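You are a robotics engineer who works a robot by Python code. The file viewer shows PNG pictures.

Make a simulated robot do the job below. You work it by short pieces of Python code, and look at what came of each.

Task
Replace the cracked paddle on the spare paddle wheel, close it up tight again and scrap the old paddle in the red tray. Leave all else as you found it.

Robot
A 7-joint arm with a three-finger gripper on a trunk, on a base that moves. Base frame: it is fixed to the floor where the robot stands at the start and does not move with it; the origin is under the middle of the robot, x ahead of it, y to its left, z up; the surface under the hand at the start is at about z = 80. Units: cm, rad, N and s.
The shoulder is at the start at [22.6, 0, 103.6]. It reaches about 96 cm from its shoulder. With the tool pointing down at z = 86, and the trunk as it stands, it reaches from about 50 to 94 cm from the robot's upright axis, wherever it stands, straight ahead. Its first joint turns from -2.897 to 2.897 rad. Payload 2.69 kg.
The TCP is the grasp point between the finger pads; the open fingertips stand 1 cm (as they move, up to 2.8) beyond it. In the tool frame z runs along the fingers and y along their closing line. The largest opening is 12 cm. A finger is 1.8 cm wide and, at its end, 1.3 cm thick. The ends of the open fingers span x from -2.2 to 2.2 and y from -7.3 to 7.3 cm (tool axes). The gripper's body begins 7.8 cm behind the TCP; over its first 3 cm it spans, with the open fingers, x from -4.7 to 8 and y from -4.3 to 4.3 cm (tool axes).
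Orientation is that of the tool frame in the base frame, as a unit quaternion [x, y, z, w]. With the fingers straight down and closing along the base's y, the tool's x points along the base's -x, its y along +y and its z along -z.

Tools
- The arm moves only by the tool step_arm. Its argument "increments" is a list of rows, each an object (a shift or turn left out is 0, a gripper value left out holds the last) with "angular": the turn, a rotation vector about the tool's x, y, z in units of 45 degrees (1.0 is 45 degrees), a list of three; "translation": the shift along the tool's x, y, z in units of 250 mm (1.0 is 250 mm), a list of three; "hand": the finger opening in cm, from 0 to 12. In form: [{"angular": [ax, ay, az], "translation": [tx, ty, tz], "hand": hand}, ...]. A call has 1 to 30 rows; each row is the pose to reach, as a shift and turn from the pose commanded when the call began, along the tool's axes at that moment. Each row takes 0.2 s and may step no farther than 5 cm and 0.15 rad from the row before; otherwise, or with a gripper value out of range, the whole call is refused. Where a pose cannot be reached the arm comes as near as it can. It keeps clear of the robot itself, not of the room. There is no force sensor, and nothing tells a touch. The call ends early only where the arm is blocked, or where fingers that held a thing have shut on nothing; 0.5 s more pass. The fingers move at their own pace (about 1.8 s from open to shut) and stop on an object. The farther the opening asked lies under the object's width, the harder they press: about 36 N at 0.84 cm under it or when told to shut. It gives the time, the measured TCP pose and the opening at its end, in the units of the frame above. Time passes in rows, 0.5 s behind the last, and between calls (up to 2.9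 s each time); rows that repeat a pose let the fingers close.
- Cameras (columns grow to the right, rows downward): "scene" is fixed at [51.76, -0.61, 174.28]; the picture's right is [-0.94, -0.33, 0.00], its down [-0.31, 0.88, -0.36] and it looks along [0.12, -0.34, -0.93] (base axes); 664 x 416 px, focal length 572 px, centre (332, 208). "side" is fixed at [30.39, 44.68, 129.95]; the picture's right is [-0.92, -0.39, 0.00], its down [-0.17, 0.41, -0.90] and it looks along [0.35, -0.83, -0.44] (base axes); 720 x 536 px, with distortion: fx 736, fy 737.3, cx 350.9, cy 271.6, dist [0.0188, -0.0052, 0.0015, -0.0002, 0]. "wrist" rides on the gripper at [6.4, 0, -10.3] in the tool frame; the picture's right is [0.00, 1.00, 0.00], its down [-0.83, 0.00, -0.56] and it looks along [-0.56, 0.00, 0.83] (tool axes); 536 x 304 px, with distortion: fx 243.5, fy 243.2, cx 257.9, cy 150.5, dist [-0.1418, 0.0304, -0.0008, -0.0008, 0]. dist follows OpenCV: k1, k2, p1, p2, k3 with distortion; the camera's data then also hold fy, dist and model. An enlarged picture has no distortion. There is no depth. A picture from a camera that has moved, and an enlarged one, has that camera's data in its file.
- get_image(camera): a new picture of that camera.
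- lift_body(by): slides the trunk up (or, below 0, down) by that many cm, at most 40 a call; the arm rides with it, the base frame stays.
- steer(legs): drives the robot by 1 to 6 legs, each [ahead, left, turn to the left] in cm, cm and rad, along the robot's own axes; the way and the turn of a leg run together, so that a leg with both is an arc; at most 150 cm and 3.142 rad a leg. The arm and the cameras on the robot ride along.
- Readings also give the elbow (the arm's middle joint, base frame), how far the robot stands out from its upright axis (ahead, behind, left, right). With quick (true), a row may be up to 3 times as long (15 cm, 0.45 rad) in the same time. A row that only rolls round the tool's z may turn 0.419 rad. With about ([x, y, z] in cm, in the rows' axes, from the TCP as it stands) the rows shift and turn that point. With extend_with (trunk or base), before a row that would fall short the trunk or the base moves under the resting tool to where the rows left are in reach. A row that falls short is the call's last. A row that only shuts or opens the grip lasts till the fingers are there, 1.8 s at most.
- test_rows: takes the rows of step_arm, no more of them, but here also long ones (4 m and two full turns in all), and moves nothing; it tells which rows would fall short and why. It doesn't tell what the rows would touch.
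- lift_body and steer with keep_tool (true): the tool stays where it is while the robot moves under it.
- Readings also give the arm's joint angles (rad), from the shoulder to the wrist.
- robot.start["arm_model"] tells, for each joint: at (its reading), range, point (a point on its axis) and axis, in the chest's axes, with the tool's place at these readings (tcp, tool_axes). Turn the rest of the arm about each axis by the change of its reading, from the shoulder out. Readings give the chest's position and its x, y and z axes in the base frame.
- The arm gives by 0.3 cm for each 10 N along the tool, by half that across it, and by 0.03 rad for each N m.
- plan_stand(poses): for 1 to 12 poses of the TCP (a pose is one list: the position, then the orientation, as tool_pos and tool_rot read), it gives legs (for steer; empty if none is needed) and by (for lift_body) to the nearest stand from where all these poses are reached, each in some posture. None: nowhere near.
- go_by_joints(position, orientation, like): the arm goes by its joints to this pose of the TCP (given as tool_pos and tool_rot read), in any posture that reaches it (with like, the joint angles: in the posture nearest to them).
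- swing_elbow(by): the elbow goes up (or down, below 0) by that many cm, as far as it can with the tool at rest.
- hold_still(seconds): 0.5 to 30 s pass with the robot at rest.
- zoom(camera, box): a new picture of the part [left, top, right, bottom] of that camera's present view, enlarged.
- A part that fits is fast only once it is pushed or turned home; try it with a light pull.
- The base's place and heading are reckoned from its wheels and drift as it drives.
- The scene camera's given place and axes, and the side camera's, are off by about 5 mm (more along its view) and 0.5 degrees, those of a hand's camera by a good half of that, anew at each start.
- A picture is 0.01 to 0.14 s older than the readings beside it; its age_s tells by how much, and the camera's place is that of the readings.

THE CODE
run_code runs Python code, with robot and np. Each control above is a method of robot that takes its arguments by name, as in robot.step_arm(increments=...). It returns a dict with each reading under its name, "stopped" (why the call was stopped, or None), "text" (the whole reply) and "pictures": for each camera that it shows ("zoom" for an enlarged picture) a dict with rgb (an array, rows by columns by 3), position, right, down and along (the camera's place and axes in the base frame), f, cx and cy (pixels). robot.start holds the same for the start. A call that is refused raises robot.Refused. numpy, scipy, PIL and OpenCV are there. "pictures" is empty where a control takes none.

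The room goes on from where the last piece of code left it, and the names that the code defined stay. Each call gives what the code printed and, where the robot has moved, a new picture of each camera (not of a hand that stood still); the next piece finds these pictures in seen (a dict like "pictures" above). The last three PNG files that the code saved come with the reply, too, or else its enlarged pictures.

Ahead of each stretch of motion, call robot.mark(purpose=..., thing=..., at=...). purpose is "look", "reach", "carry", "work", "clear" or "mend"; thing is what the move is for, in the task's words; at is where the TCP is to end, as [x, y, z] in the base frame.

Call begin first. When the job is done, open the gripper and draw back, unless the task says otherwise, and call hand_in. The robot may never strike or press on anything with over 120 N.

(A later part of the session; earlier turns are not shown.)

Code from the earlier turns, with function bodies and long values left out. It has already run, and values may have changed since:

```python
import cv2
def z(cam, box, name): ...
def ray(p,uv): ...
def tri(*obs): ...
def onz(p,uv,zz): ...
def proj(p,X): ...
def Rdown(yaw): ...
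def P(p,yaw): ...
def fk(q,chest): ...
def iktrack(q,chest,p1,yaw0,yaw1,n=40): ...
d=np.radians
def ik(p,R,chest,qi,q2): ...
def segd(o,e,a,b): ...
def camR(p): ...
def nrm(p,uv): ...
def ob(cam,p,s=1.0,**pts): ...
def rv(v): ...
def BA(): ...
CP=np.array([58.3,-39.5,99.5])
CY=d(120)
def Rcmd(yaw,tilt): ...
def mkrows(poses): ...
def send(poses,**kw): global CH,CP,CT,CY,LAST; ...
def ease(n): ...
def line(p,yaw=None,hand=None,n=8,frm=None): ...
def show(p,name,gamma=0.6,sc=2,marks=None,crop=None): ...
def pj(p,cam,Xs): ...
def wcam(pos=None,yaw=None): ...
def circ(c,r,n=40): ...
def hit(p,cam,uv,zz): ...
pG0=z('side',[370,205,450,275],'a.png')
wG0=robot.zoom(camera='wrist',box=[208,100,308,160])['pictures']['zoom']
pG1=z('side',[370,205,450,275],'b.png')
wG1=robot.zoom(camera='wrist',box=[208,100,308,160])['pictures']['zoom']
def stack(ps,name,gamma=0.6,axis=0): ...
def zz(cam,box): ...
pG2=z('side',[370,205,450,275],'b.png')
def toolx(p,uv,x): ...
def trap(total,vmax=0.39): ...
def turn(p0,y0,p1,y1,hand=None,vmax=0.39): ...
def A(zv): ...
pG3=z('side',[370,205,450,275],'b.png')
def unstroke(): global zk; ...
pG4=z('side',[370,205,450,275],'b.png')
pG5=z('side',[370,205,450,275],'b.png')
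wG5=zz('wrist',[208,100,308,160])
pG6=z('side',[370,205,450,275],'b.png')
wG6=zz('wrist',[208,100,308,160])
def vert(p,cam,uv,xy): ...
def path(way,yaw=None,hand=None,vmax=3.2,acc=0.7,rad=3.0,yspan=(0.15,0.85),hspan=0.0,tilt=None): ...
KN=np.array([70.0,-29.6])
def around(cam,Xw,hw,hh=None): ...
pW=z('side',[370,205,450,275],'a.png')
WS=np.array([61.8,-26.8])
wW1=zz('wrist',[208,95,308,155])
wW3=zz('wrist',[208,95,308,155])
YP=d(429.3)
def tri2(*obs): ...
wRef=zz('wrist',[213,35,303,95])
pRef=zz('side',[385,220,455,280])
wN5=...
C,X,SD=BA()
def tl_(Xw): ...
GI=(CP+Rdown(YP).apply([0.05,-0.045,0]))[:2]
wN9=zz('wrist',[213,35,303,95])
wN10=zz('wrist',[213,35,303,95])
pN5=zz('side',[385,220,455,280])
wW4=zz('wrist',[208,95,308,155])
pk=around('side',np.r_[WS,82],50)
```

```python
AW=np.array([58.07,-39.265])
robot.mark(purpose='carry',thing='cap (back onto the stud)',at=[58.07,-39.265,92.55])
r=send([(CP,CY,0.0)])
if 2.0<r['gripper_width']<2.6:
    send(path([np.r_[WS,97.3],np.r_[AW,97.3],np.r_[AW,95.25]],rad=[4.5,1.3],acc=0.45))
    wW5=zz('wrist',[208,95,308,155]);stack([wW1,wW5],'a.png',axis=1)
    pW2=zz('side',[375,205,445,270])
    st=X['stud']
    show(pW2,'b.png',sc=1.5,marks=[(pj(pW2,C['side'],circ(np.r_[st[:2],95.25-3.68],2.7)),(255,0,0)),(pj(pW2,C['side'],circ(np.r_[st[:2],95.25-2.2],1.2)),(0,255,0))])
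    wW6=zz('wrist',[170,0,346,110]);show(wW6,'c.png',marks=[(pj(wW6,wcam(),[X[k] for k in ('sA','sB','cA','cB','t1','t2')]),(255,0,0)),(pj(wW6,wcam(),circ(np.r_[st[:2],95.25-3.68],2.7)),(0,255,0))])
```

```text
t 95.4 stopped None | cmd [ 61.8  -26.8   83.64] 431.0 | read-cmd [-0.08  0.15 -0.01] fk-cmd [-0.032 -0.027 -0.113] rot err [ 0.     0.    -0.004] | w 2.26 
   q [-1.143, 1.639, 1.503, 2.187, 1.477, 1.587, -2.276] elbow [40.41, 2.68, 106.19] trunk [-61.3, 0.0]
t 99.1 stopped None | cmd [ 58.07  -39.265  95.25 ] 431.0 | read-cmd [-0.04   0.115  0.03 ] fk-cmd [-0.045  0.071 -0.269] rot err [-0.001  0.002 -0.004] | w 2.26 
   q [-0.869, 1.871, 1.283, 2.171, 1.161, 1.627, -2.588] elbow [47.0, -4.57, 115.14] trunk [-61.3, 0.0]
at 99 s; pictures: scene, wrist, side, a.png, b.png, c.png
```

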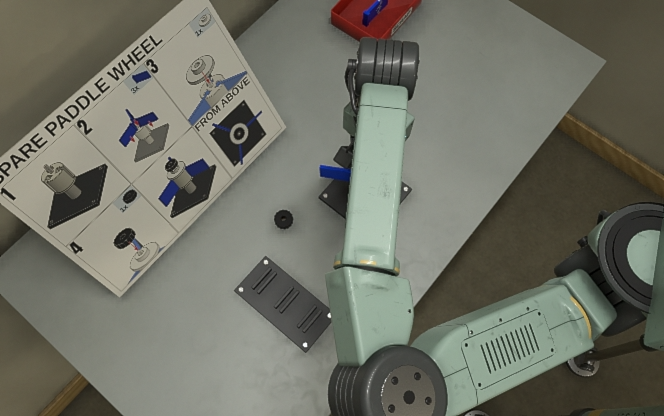

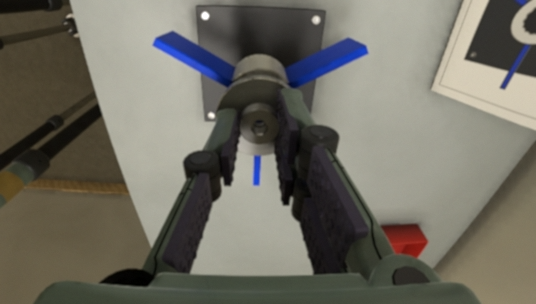

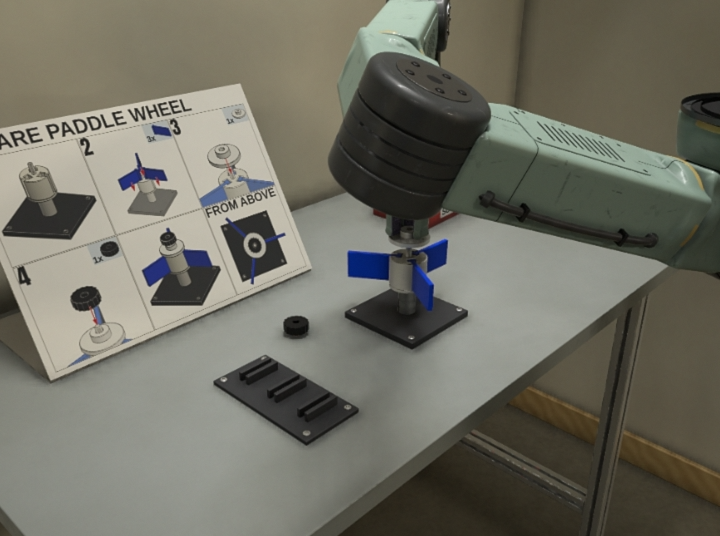

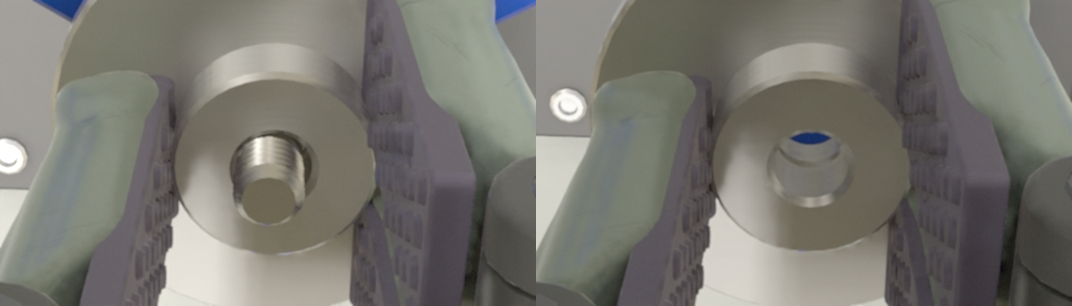

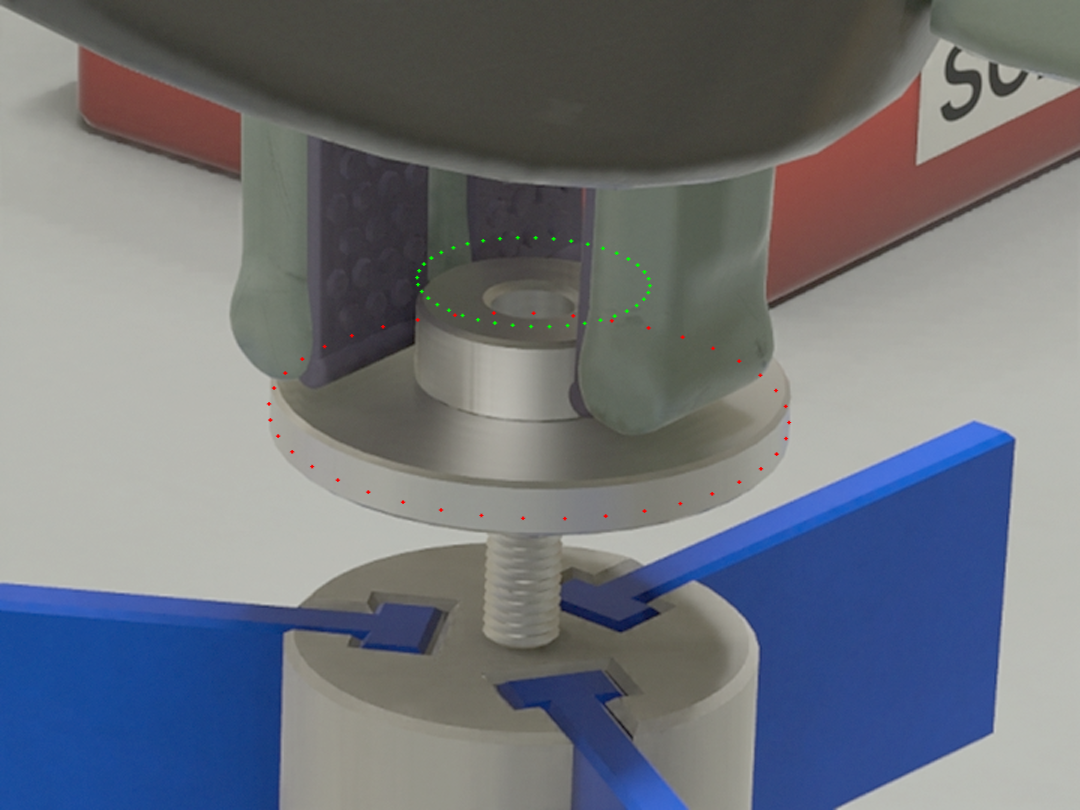

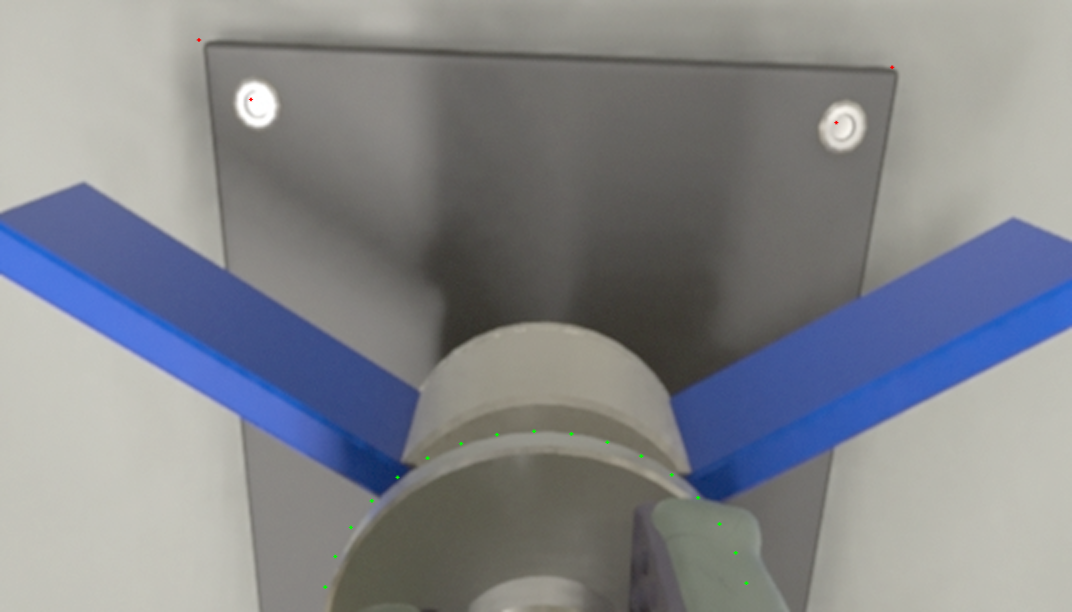

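```python
AW=np.array([58.08,-39.295])
send([(np.r_[AW,v],CY,None) for v in (95.2,95.05,94.85,94.6,94.25,93.8,93.35,93.0,92.75,92.6)])
wW7=zz('wrist',[208,95,308,155]);stack([wW1,wW7],'a.png',axis=1)
pW3=zz('side',[370,205,450,275]);stack([pW,pW3],'b.png',axis=1)
```

```text
t 101.3 stopped None | cmd [ 58.08  -39.295  92.6  ] 431.0 | read-cmd [-0.09  -0.045  0.27 ] fk-cmd [ 0.004  0.037 -0.016] rot err [ 0.     0.    -0.004] | w 2.26 
   q [-0.866, 1.85, 1.337, 2.196, 1.208, 1.59, -2.597] elbow [47.25, -4.55, 114.23] trunk [-61.3, 0.0]
at 101 s; pictures: scene, wrist, side, a.png, b.png
```

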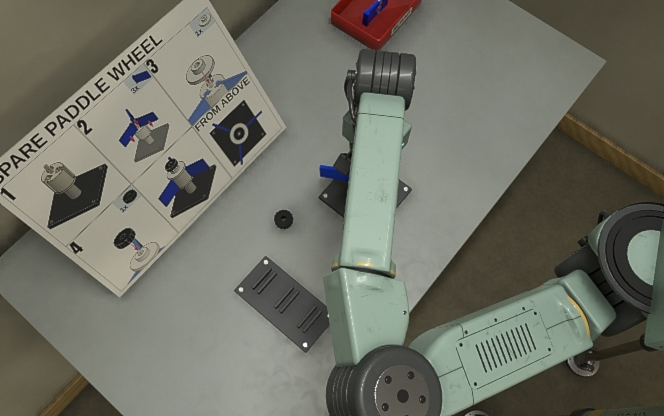

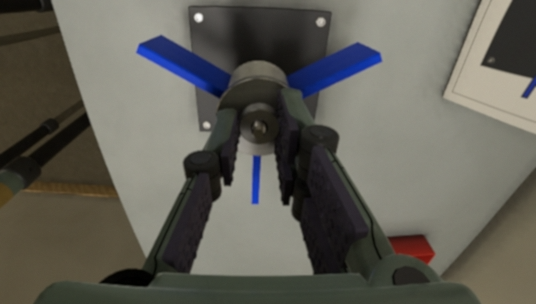

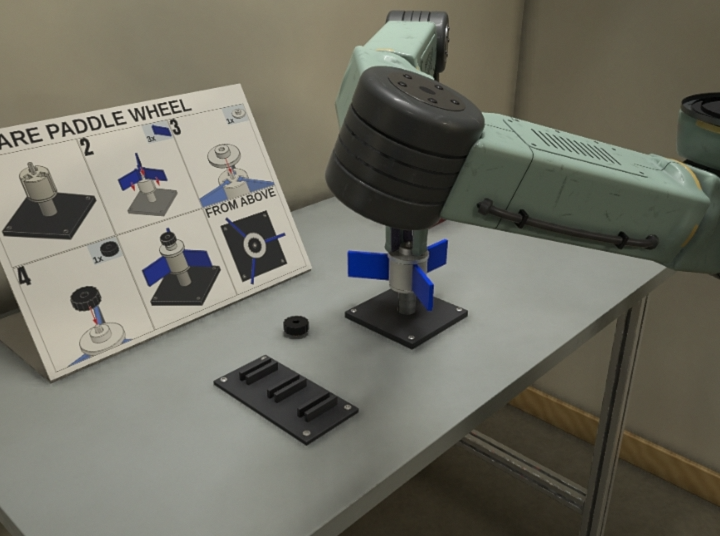

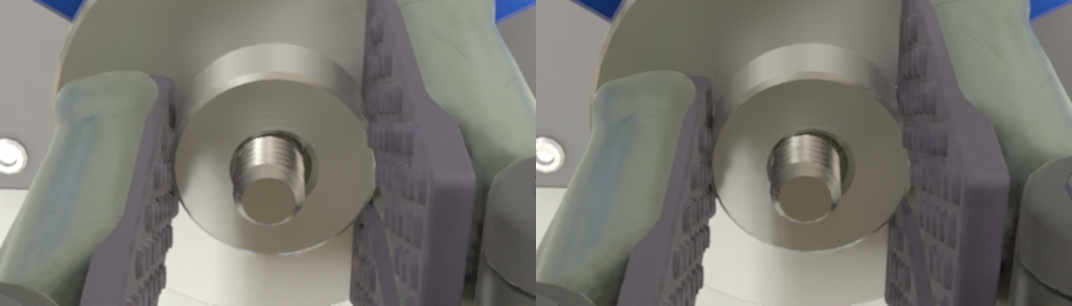

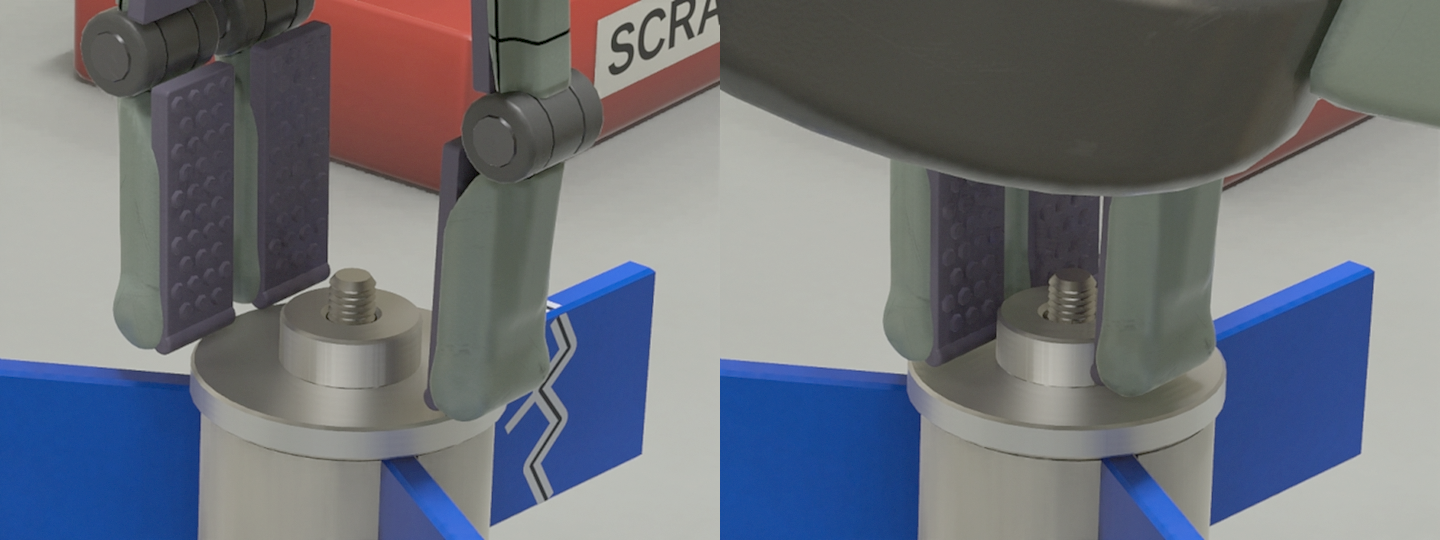

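```python
robot.mark(purpose='clear',thing='cap',at=list(map(float,CP)))
send([(CP+[0,0,0.08],CY,4.4),(CP+[0,0,0.08],CY,4.4)])
KN2=KN+[0.02,-0.02]
robot.mark(purpose='reach',thing='knob',at=[70.02,-29.62,83.1])
send(path([np.r_[AW,97.3],np.r_[KN2,93],np.r_[KN2,83.1]],rad=[2,5],acc=0.55))
wG9=zz('wrist',[208,100,308,160]);stack([wG0,wG9],'a.png',axis=1)
pk=around('side',np.r_[KN,82],50);show(pk,'b.png',sc=1)
```

```text
t 102.5 stopped None | cmd [ 58.08  -39.295  92.68 ] 431.0 | read-cmd [0.    0.005 0.06 ] fk-cmd [ 0.05   0.034 -0.161] rot err [ 0.     0.    -0.004] | w 4.47 
   q [-0.866, 1.85, 1.339, 2.196, 1.21, 1.588, -2.597] elbow [47.21, -4.75, 114.14] trunk [-61.3, 0.0]
t 105.8 stopped None | cmd [ 70.02 -29.62  83.1 ] 431.0 | read-cmd [-0.08  0.1   0.02] fk-cmd [-0.062 -0.02  -0.166] rot err [ 0.     0.003 -0.004] | w 4.47 
   q [-0.934, 1.665, 1.56, 1.906, 1.477, 1.55, -2.201] elbow [46.53, -1.97, 107.14] trunk [-61.3, 0.0]
at 106 s; pictures: scene, wrist, side, a.png, b.png
```

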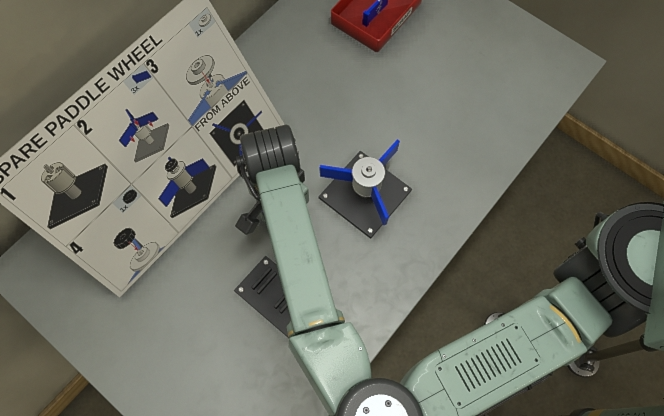

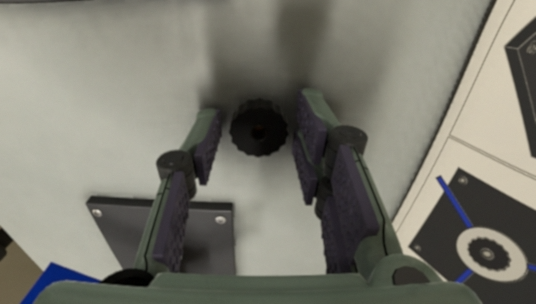

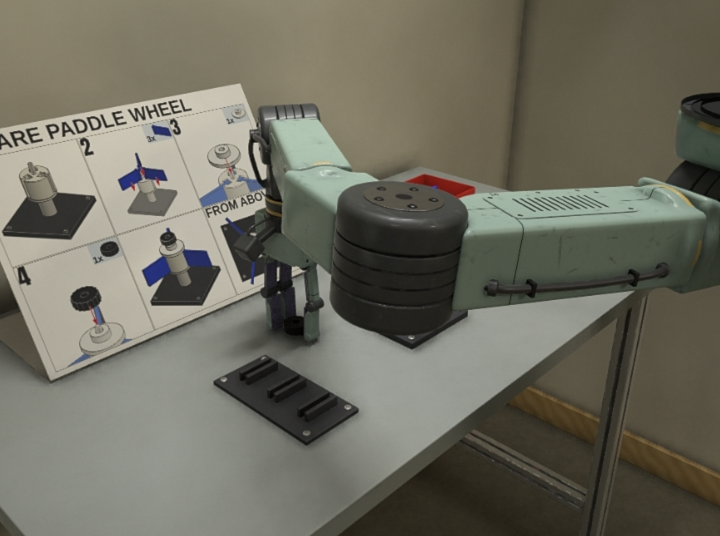

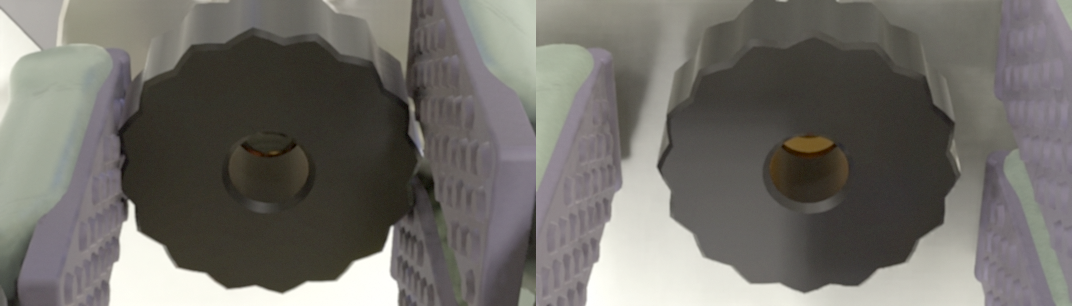

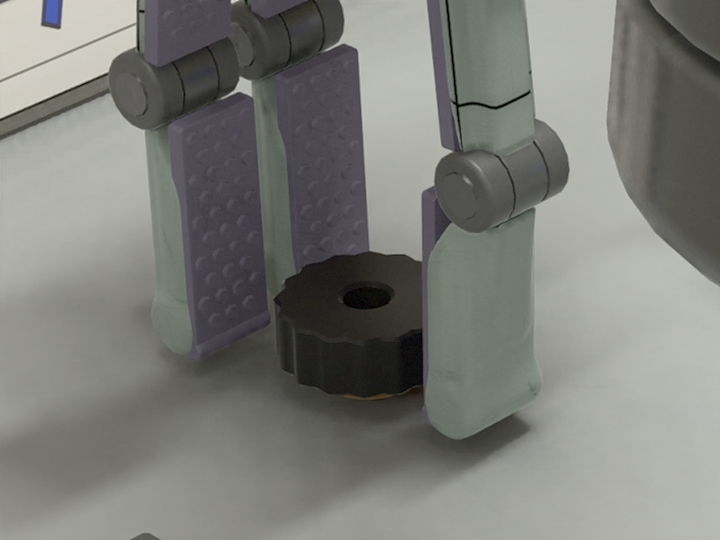

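```python
AXc=np.array([58.11,-39.29])
robot.mark(purpose='carry',thing='knob (back onto the stud)',at=[58.11,-39.29,94.1])
r=send([(CP,CY,0.0)])
if 3.0<r['gripper_width']<3.6:
    send(path([np.r_[KN2,93.5],A(97.6),A(94.9)],yaw=d(450),rad=[5,1.8],acc=0.45))
    wG10=zz('wrist',[208,100,308,160]);stack([wG6,wG10],'a.png',axis=1)
    pG7=zz('side',[370,205,450,275]);stack([pG6,pG7],'b.png',axis=1)
    wC2=zz('wrist',[150,10,366,140]);show(wC2,'c.png',marks=[(pj(wC2,wcam(),[X[k] for k in ('sA','sB','sC','cA','cB','cC')]),(255,0,0)),(pj(wC2,wcam(),circ(np.r_[X['stud'][:2],90.47],1.2)),(0,255,0))])
```

```text
t 106.8 stopped None | cmd [ 70.02 -29.62  83.1 ] 431.0 | read-cmd [-0.07  0.1   0.02] fk-cmd [-0.062 -0.02  -0.166] rot err [ 0.     0.    -0.004] | w 3.28 
   q [-0.934, 1.665, 1.56, 1.906, 1.477, 1.55, -2.201] elbow [46.53, -1.97, 107.14] trunk [-61.3, 0.0]
t 110.4 stopped None | cmd [ 58.11 -39.29  94.9 ] 450.0 | read-cmd [0.04 0.21 0.  ] fk-cmd [-0.046  0.089 -0.206] rot err [-0.003  0.     0.   ] | w 3.28 
   q [-0.881, 1.906, 1.306, 2.175, 1.148, 1.585, -2.908] elbow [46.37, -4.88, 116.21] trunk [-61.3, 0.0]
at 110 s; pictures: scene, wrist, side, a.png, b.png, c.png
```

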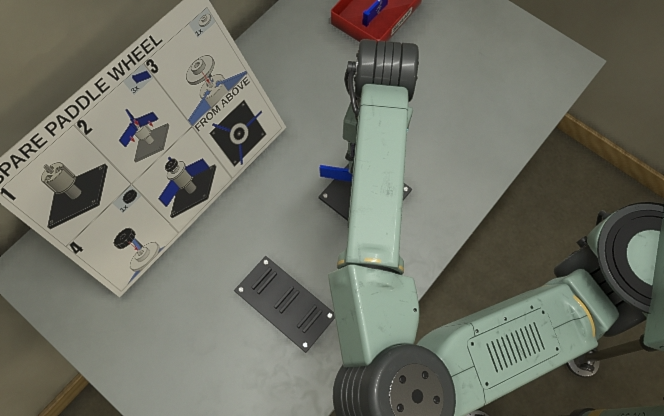

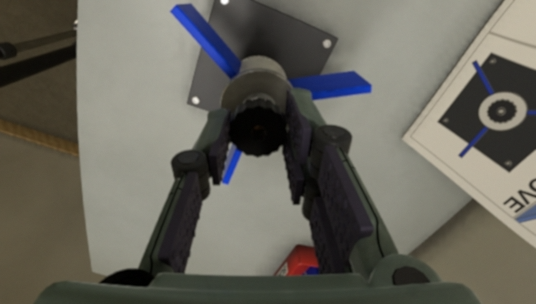

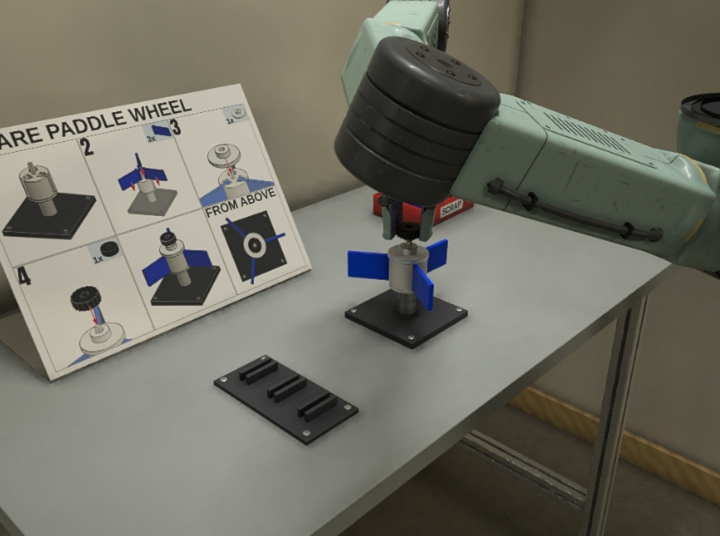

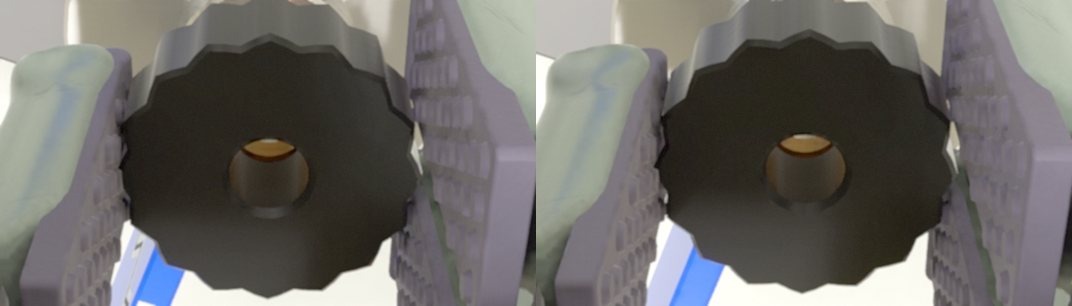

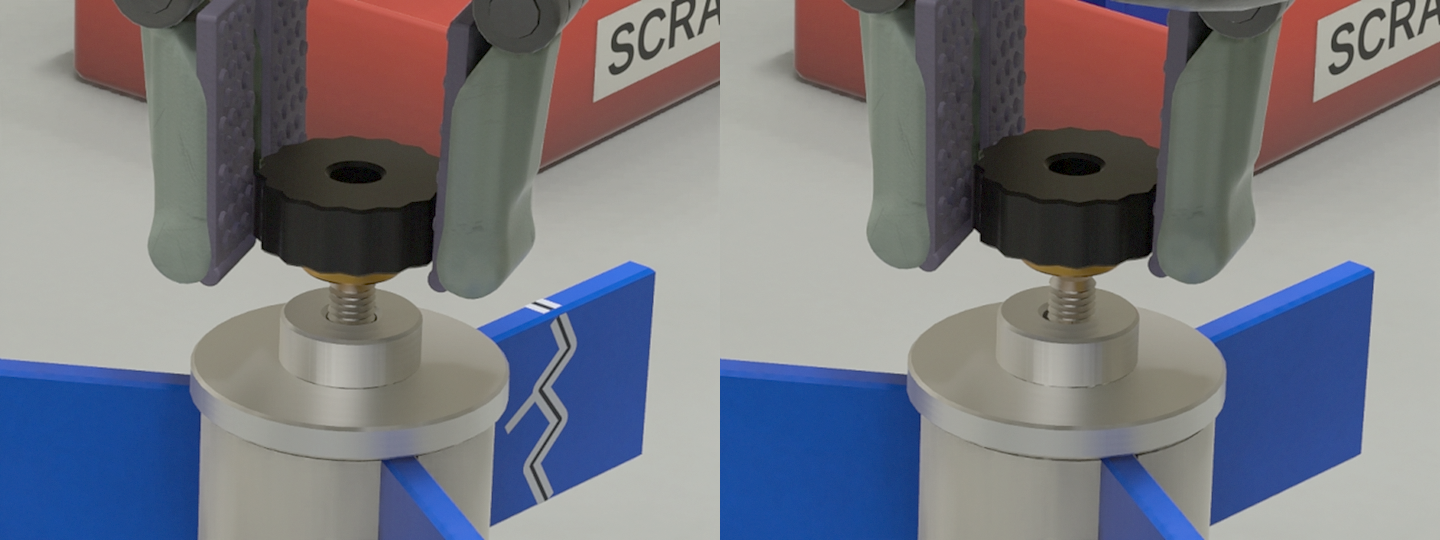

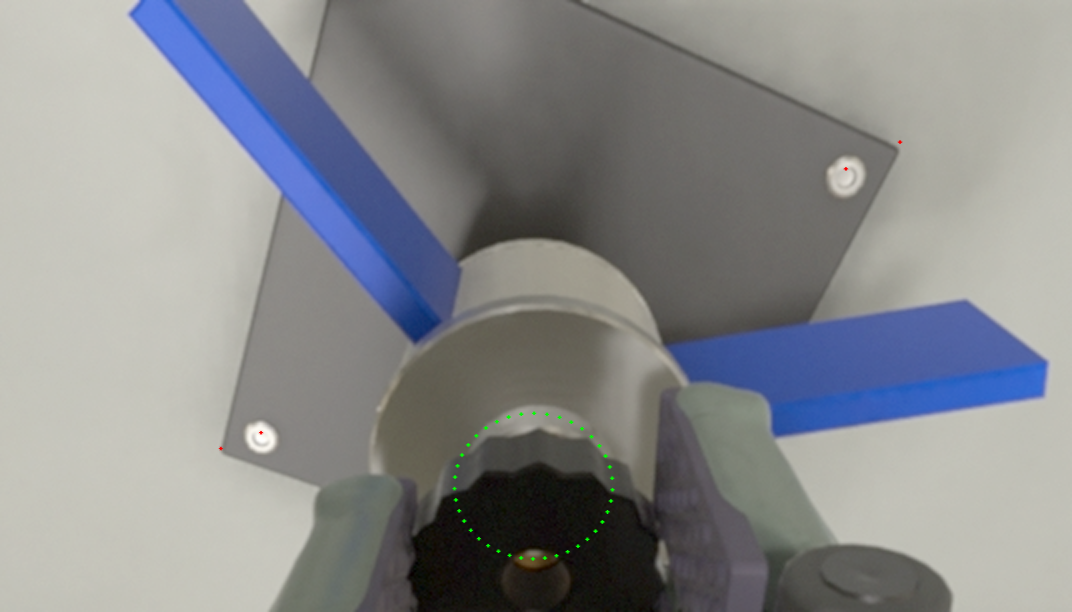

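```python
robot.mark(purpose='work',thing='knob (screw on tight)',at=[58.11,-39.30,93.7])
AXc=np.array([58.11,-39.30]);a2=np.array([58.115,-39.35])
rows=[(np.r_[a2,v],CY,None) for v in (94.8,94.6,94.4,94.25,94.17)]
rows+=turn(np.r_[a2,94.17],CY,A(94.05),d(120),vmax=0.33)
send(rows)
wG11=zz('wrist',[208,100,308,160]);stack([wG5,wG11],'a.png',axis=1)
pG8=zz('side',[370,205,450,275]);stack([pG5,pG8],'b.png',axis=1)
```

```text
t 115.7 stopped None | cmd [ 58.11 -39.3   94.05] 120.0 | read-cmd [ 0.06 -0.07  0.11] fk-cmd [0.009 0.056 0.036] rot err [ 0.001  0.002 -0.   ] | w 3.28 
   q [-0.824, 1.731, 1.241, 2.178, 1.246, 1.744, 2.786] elbow [48.85, -5.0, 110.45] trunk [-61.3, 0.0]
at 116 s; pictures: scene, wrist, side, a.png, b.png
```

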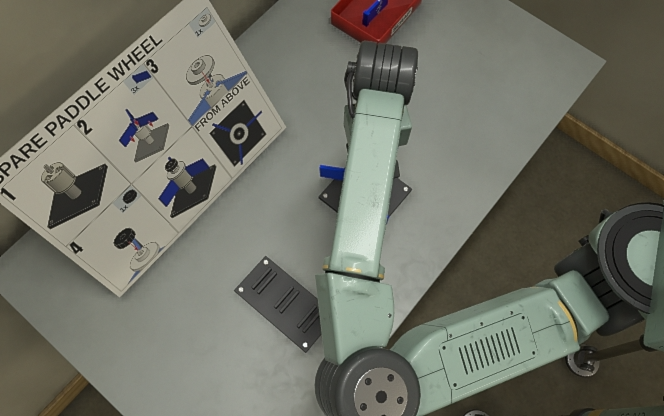

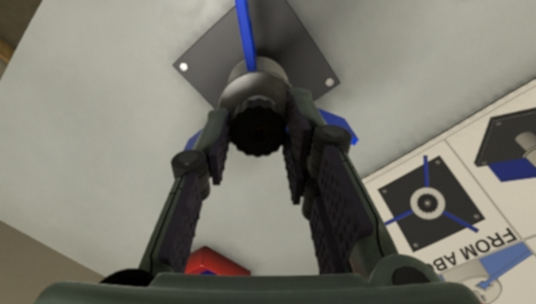

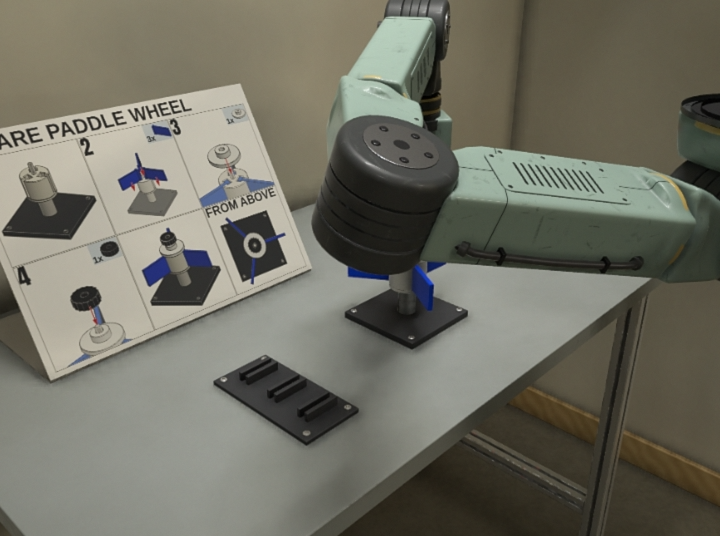

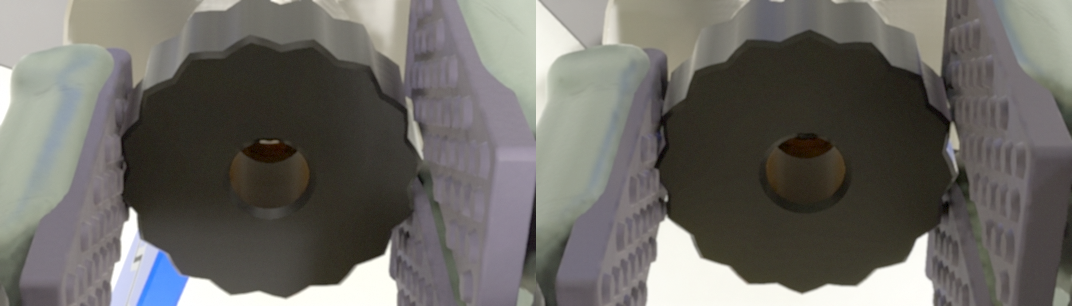

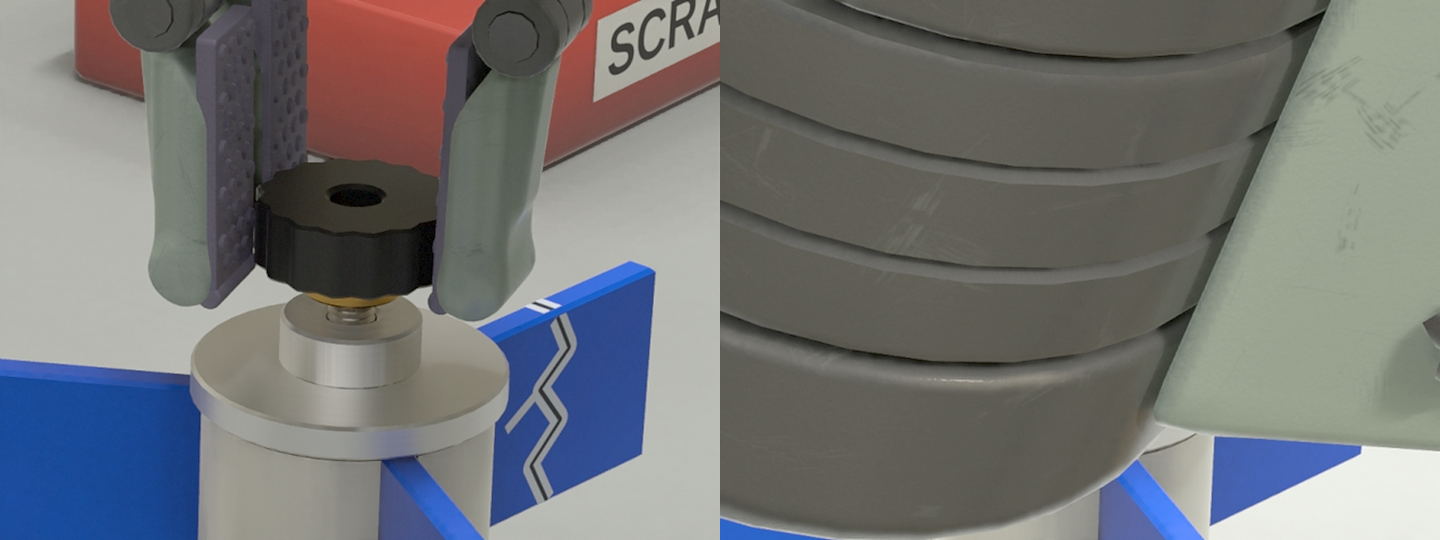

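```python
def rewind(zv,yaw=450,close=True):
    send([(CP,CY,4.4),(A(zv),CY,4.4)]+turn(A(zv),CY,A(zv),d(yaw))+([(A(zv),d(yaw),0.0)] if close else []))
rewind(94.15)
wG12=zz('wrist',[208,100,308,160]);stack([wG11,wG12],'a.png',axis=1)
pG9=zz('side',[370,205,450,275]);stack([pG5,pG9],'b.png',axis=1)
def ktop(p):
    g=p['rgb'].astype(float);m=(g.max(2)<48)[:,335:375]
    col=m.mean(1);ys=np.where(col[120:]>0.8)[0]+120
    return ys[0]
print([ktop(p) for p in (pG0,pG1,pG2,pG3,pG4,pG5,pG6,pG9)])
```

```text
t 121.2 stopped None | cmd [ 58.11 -39.3   94.15] 450.0 | read-cmd [ 0.04 -0.06  0.  ] fk-cmd [-0.034 -0.013 -0.089] rot err [ 0.003 -0.003  0.   ] | w 3.28 
   q [-0.885, 1.943, 1.34, 2.18, 1.138, 1.539, -2.896] elbow [46.51, -5.11, 117.8] trunk [-61.3, 0.0]
[np.int64(186), np.int64(183), np.int64(180), np.int64(172), np.int64(166), np.int64(160), np.int64(139), np.int64(164)]
at 121 s; pictures: scene, wrist, side, a.png, b.png
```

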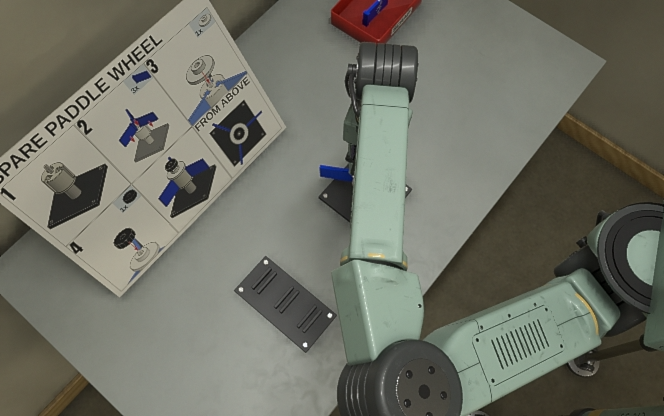

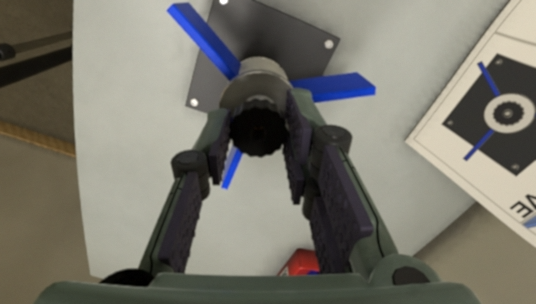

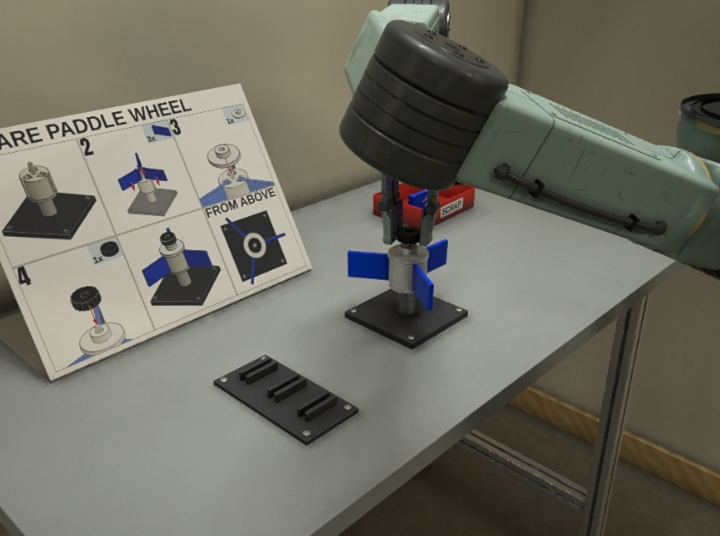

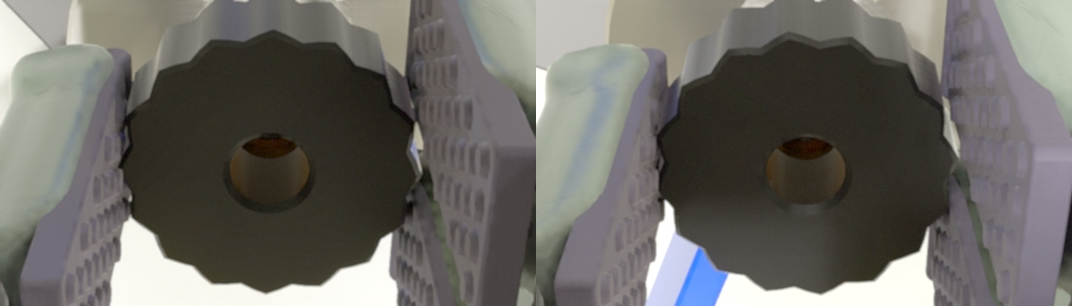

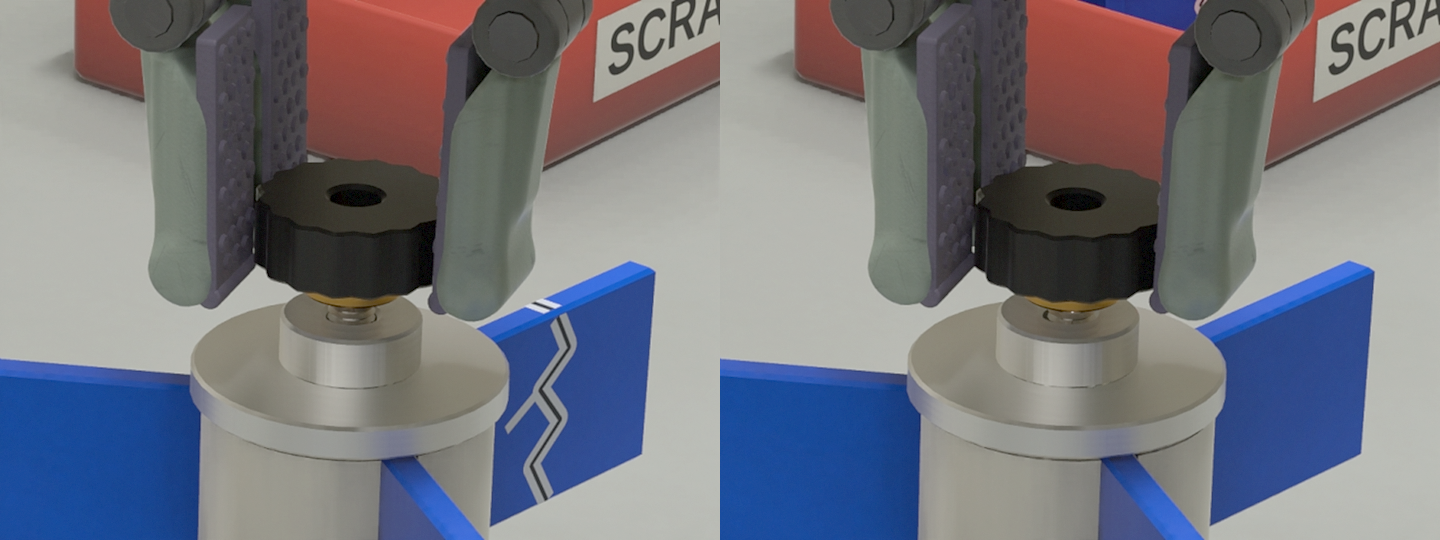

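```python
zk=94.15;PP=[]
for i in range(2):
    w_a=zz('wrist',[208,100,308,160])
    send(turn(CP,CY,A(zk-0.15),d(120)))
    w_b=zz('wrist',[208,100,308,160])
    zk-=0.115
    if LAST['stopped']: break
    rewind(zk)
    PP.append(zz('side',[370,205,450,275]));print(ktop(PP[-1]))
stack([w_a,w_b],'a.png',axis=1);stack(PP,'b.png',axis=1)
```

```text
t 125.0 stopped None | cmd [ 58.11 -39.3   94.  ] 120.0 | read-cmd [ 0.   -0.02  0.07] fk-cmd [-0.022 -0.004 -0.169] rot err [-0.001  0.003 -0.006] | w 3.28 
   q [-0.81, 1.693, 1.229, 2.18, 1.267, 1.777, 2.777] elbow [49.21, -5.25, 109.25] trunk [-61.3, 0.0]
t 130.3 stopped None | cmd [ 58.11  -39.3    94.035] 450.0 | read-cmd [-0.02   0.16  -0.025] fk-cmd [-0.055  0.049 -0.142] rot err [0.001 0.001 0.006] | w 3.28 
   q [-0.89, 1.958, 1.351, 2.182, 1.131, 1.522, -2.894] elbow [45.88, -5.37, 117.73] trunk [-61.3, 0.0]
171
t 134.1 stopped None | cmd [ 58.11  -39.3    93.885] 120.0 | read-cmd [-0.11   0.13  -0.105] fk-cmd [-0.018  0.101 -0.195] rot err [ 0.004  0.002 -0.004] | w 3.28 
   q [-0.819, 1.71, 1.241, 2.183, 1.262, 1.758, 2.784] elbow [48.92, -5.0, 109.84] trunk [-61.3, 0.0]
t 139.8 stopped None | cmd [ 58.11 -39.3   93.92] 450.0 | read-cmd [-0.09  0.13 -0.1 ] fk-cmd [-0.017  0.091 -0.274] rot err [0.001 0.001 0.003] | w 3.28 
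   q [-0.894, 1.972, 1.365, 2.182, 1.124, 1.503, -2.882] elbow [45.6, -5.49, 118.29] trunk [-61.3, 0.0]
178
at 140 s; pictures: scene, wrist, side, a.png, b.png
```

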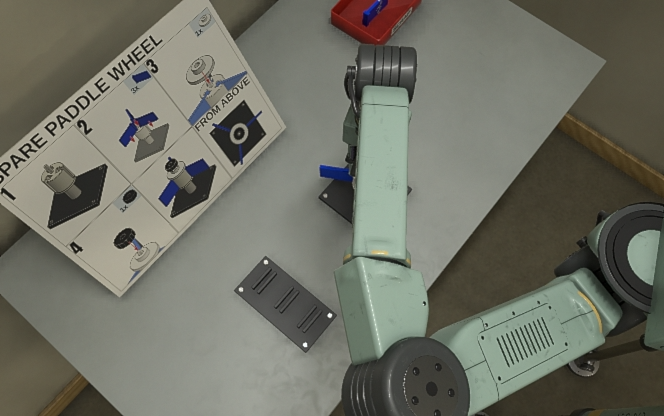

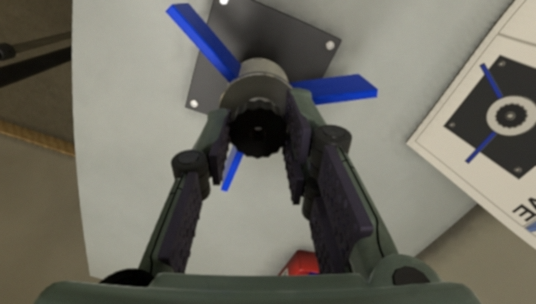

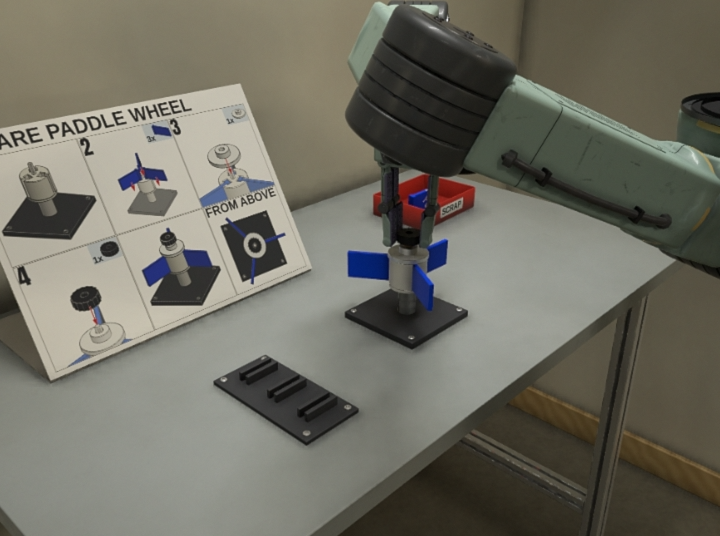

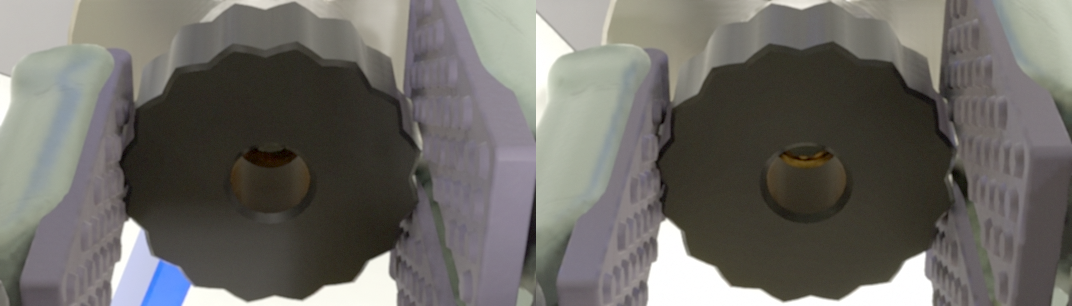

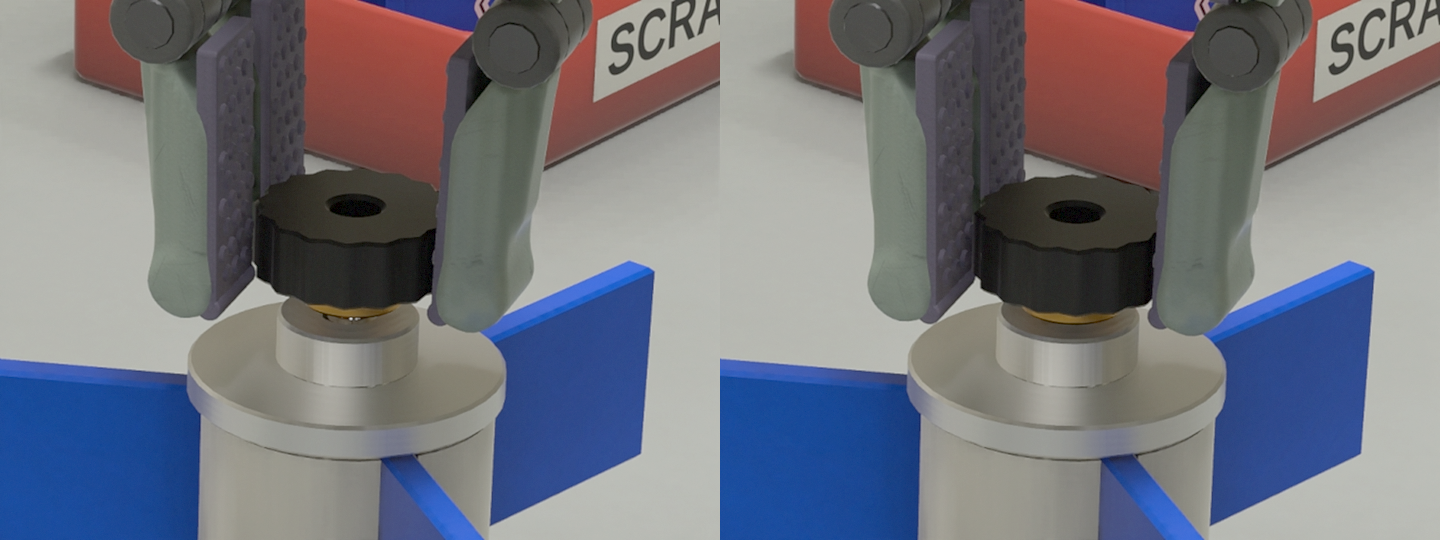

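```python
w_a=zz('wrist',[208,100,308,160])
send(turn(CP,CY,A(zk-0.13),d(120)))
w_b=zz('wrist',[208,100,308,160])
zk-=0.115
def flute(p):
    # phase of the knob's 15 flutes in the tool frame, from its lower outline
    o,R=C['mount'];g=cv2.GaussianBlur(p['rgb'].astype(np.float32).max(2),(0,0),1)
    th=np.radians(np.arange(125,236,1.0));rr=np.arange(1.35,1.95,0.004);out=[]
    for t in th:
        uv=pj(p,C['mount'],np.c_[rr*np.cos(t),rr*np.sin(t),np.full(len(rr),1.68)])
        v=cv2.remap(g,uv[:,0][None].astype(np.float32),uv[:,1][None].astype(np.float32),cv2.INTER_LINEAR,borderMode=cv2.BORDER_REPLICATE)[0]
        out.append(rr[np.argmax(np.diff(v))])
    M=np.c_[np.ones_like(th),np.cos(th),np.sin(th),np.cos(15*th),np.sin(15*th)];c=np.linalg.lstsq(M,np.array(out),rcond=None)[0]
    return round(float(np.degrees(np.arctan2(c[4],c[3]))/15),1),round(float(np.hypot(c[3],c[4])),3)
print(flute(wG0),flute(wG1),flute(w_a),flute(w_b))
stack([w_a,w_b],'a.png',axis=1)
if not LAST['stopped'] and abs((flute(w_a)[0]-flute(w_b)[0]+12)%24-12)<2:
    rewind(zk,yaw=330)
    w_c=zz('wrist',[208,100,308,160]);print(flute(w_c))
    PP.append(zz('side',[370,205,450,275]));stack([pG0,PP[-1]],'b.png',axis=1)
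```

```text
t 143.6 stopped None | cmd [ 58.11 -39.3   93.79] 120.0 | read-cmd [-0.02  0.15  0.01] fk-cmd [-0.079  0.023 -0.097] rot err [0.    0.004 0.002] | w 3.28 
   q [-0.808, 1.682, 1.227, 2.182, 1.272, 1.785, 2.768] elbow [49.43, -5.18, 108.82] trunk [-61.3, 0.0]
(5.2, 0.039) (5.0, 0.04) (-11.4, 0.027) (-11.5, 0.025)
t 147.9 stopped None | cmd [ 58.11  -39.3    93.805] 330.0 | read-cmd [ 0.03   0.16  -0.045] fk-cmd [-0.018  0.066 -0.286] rot err [-0.001  0.002  0.002] | w 3.28 
   q [-0.88, 1.908, 1.339, 2.185, 1.162, 1.557, -0.813] elbow [46.58, -4.82, 116.15] trunk [-61.3, 0.0]
(-3.6, 0.027)
at 148 s; pictures: scene, wrist, side, a.png, b.png
```

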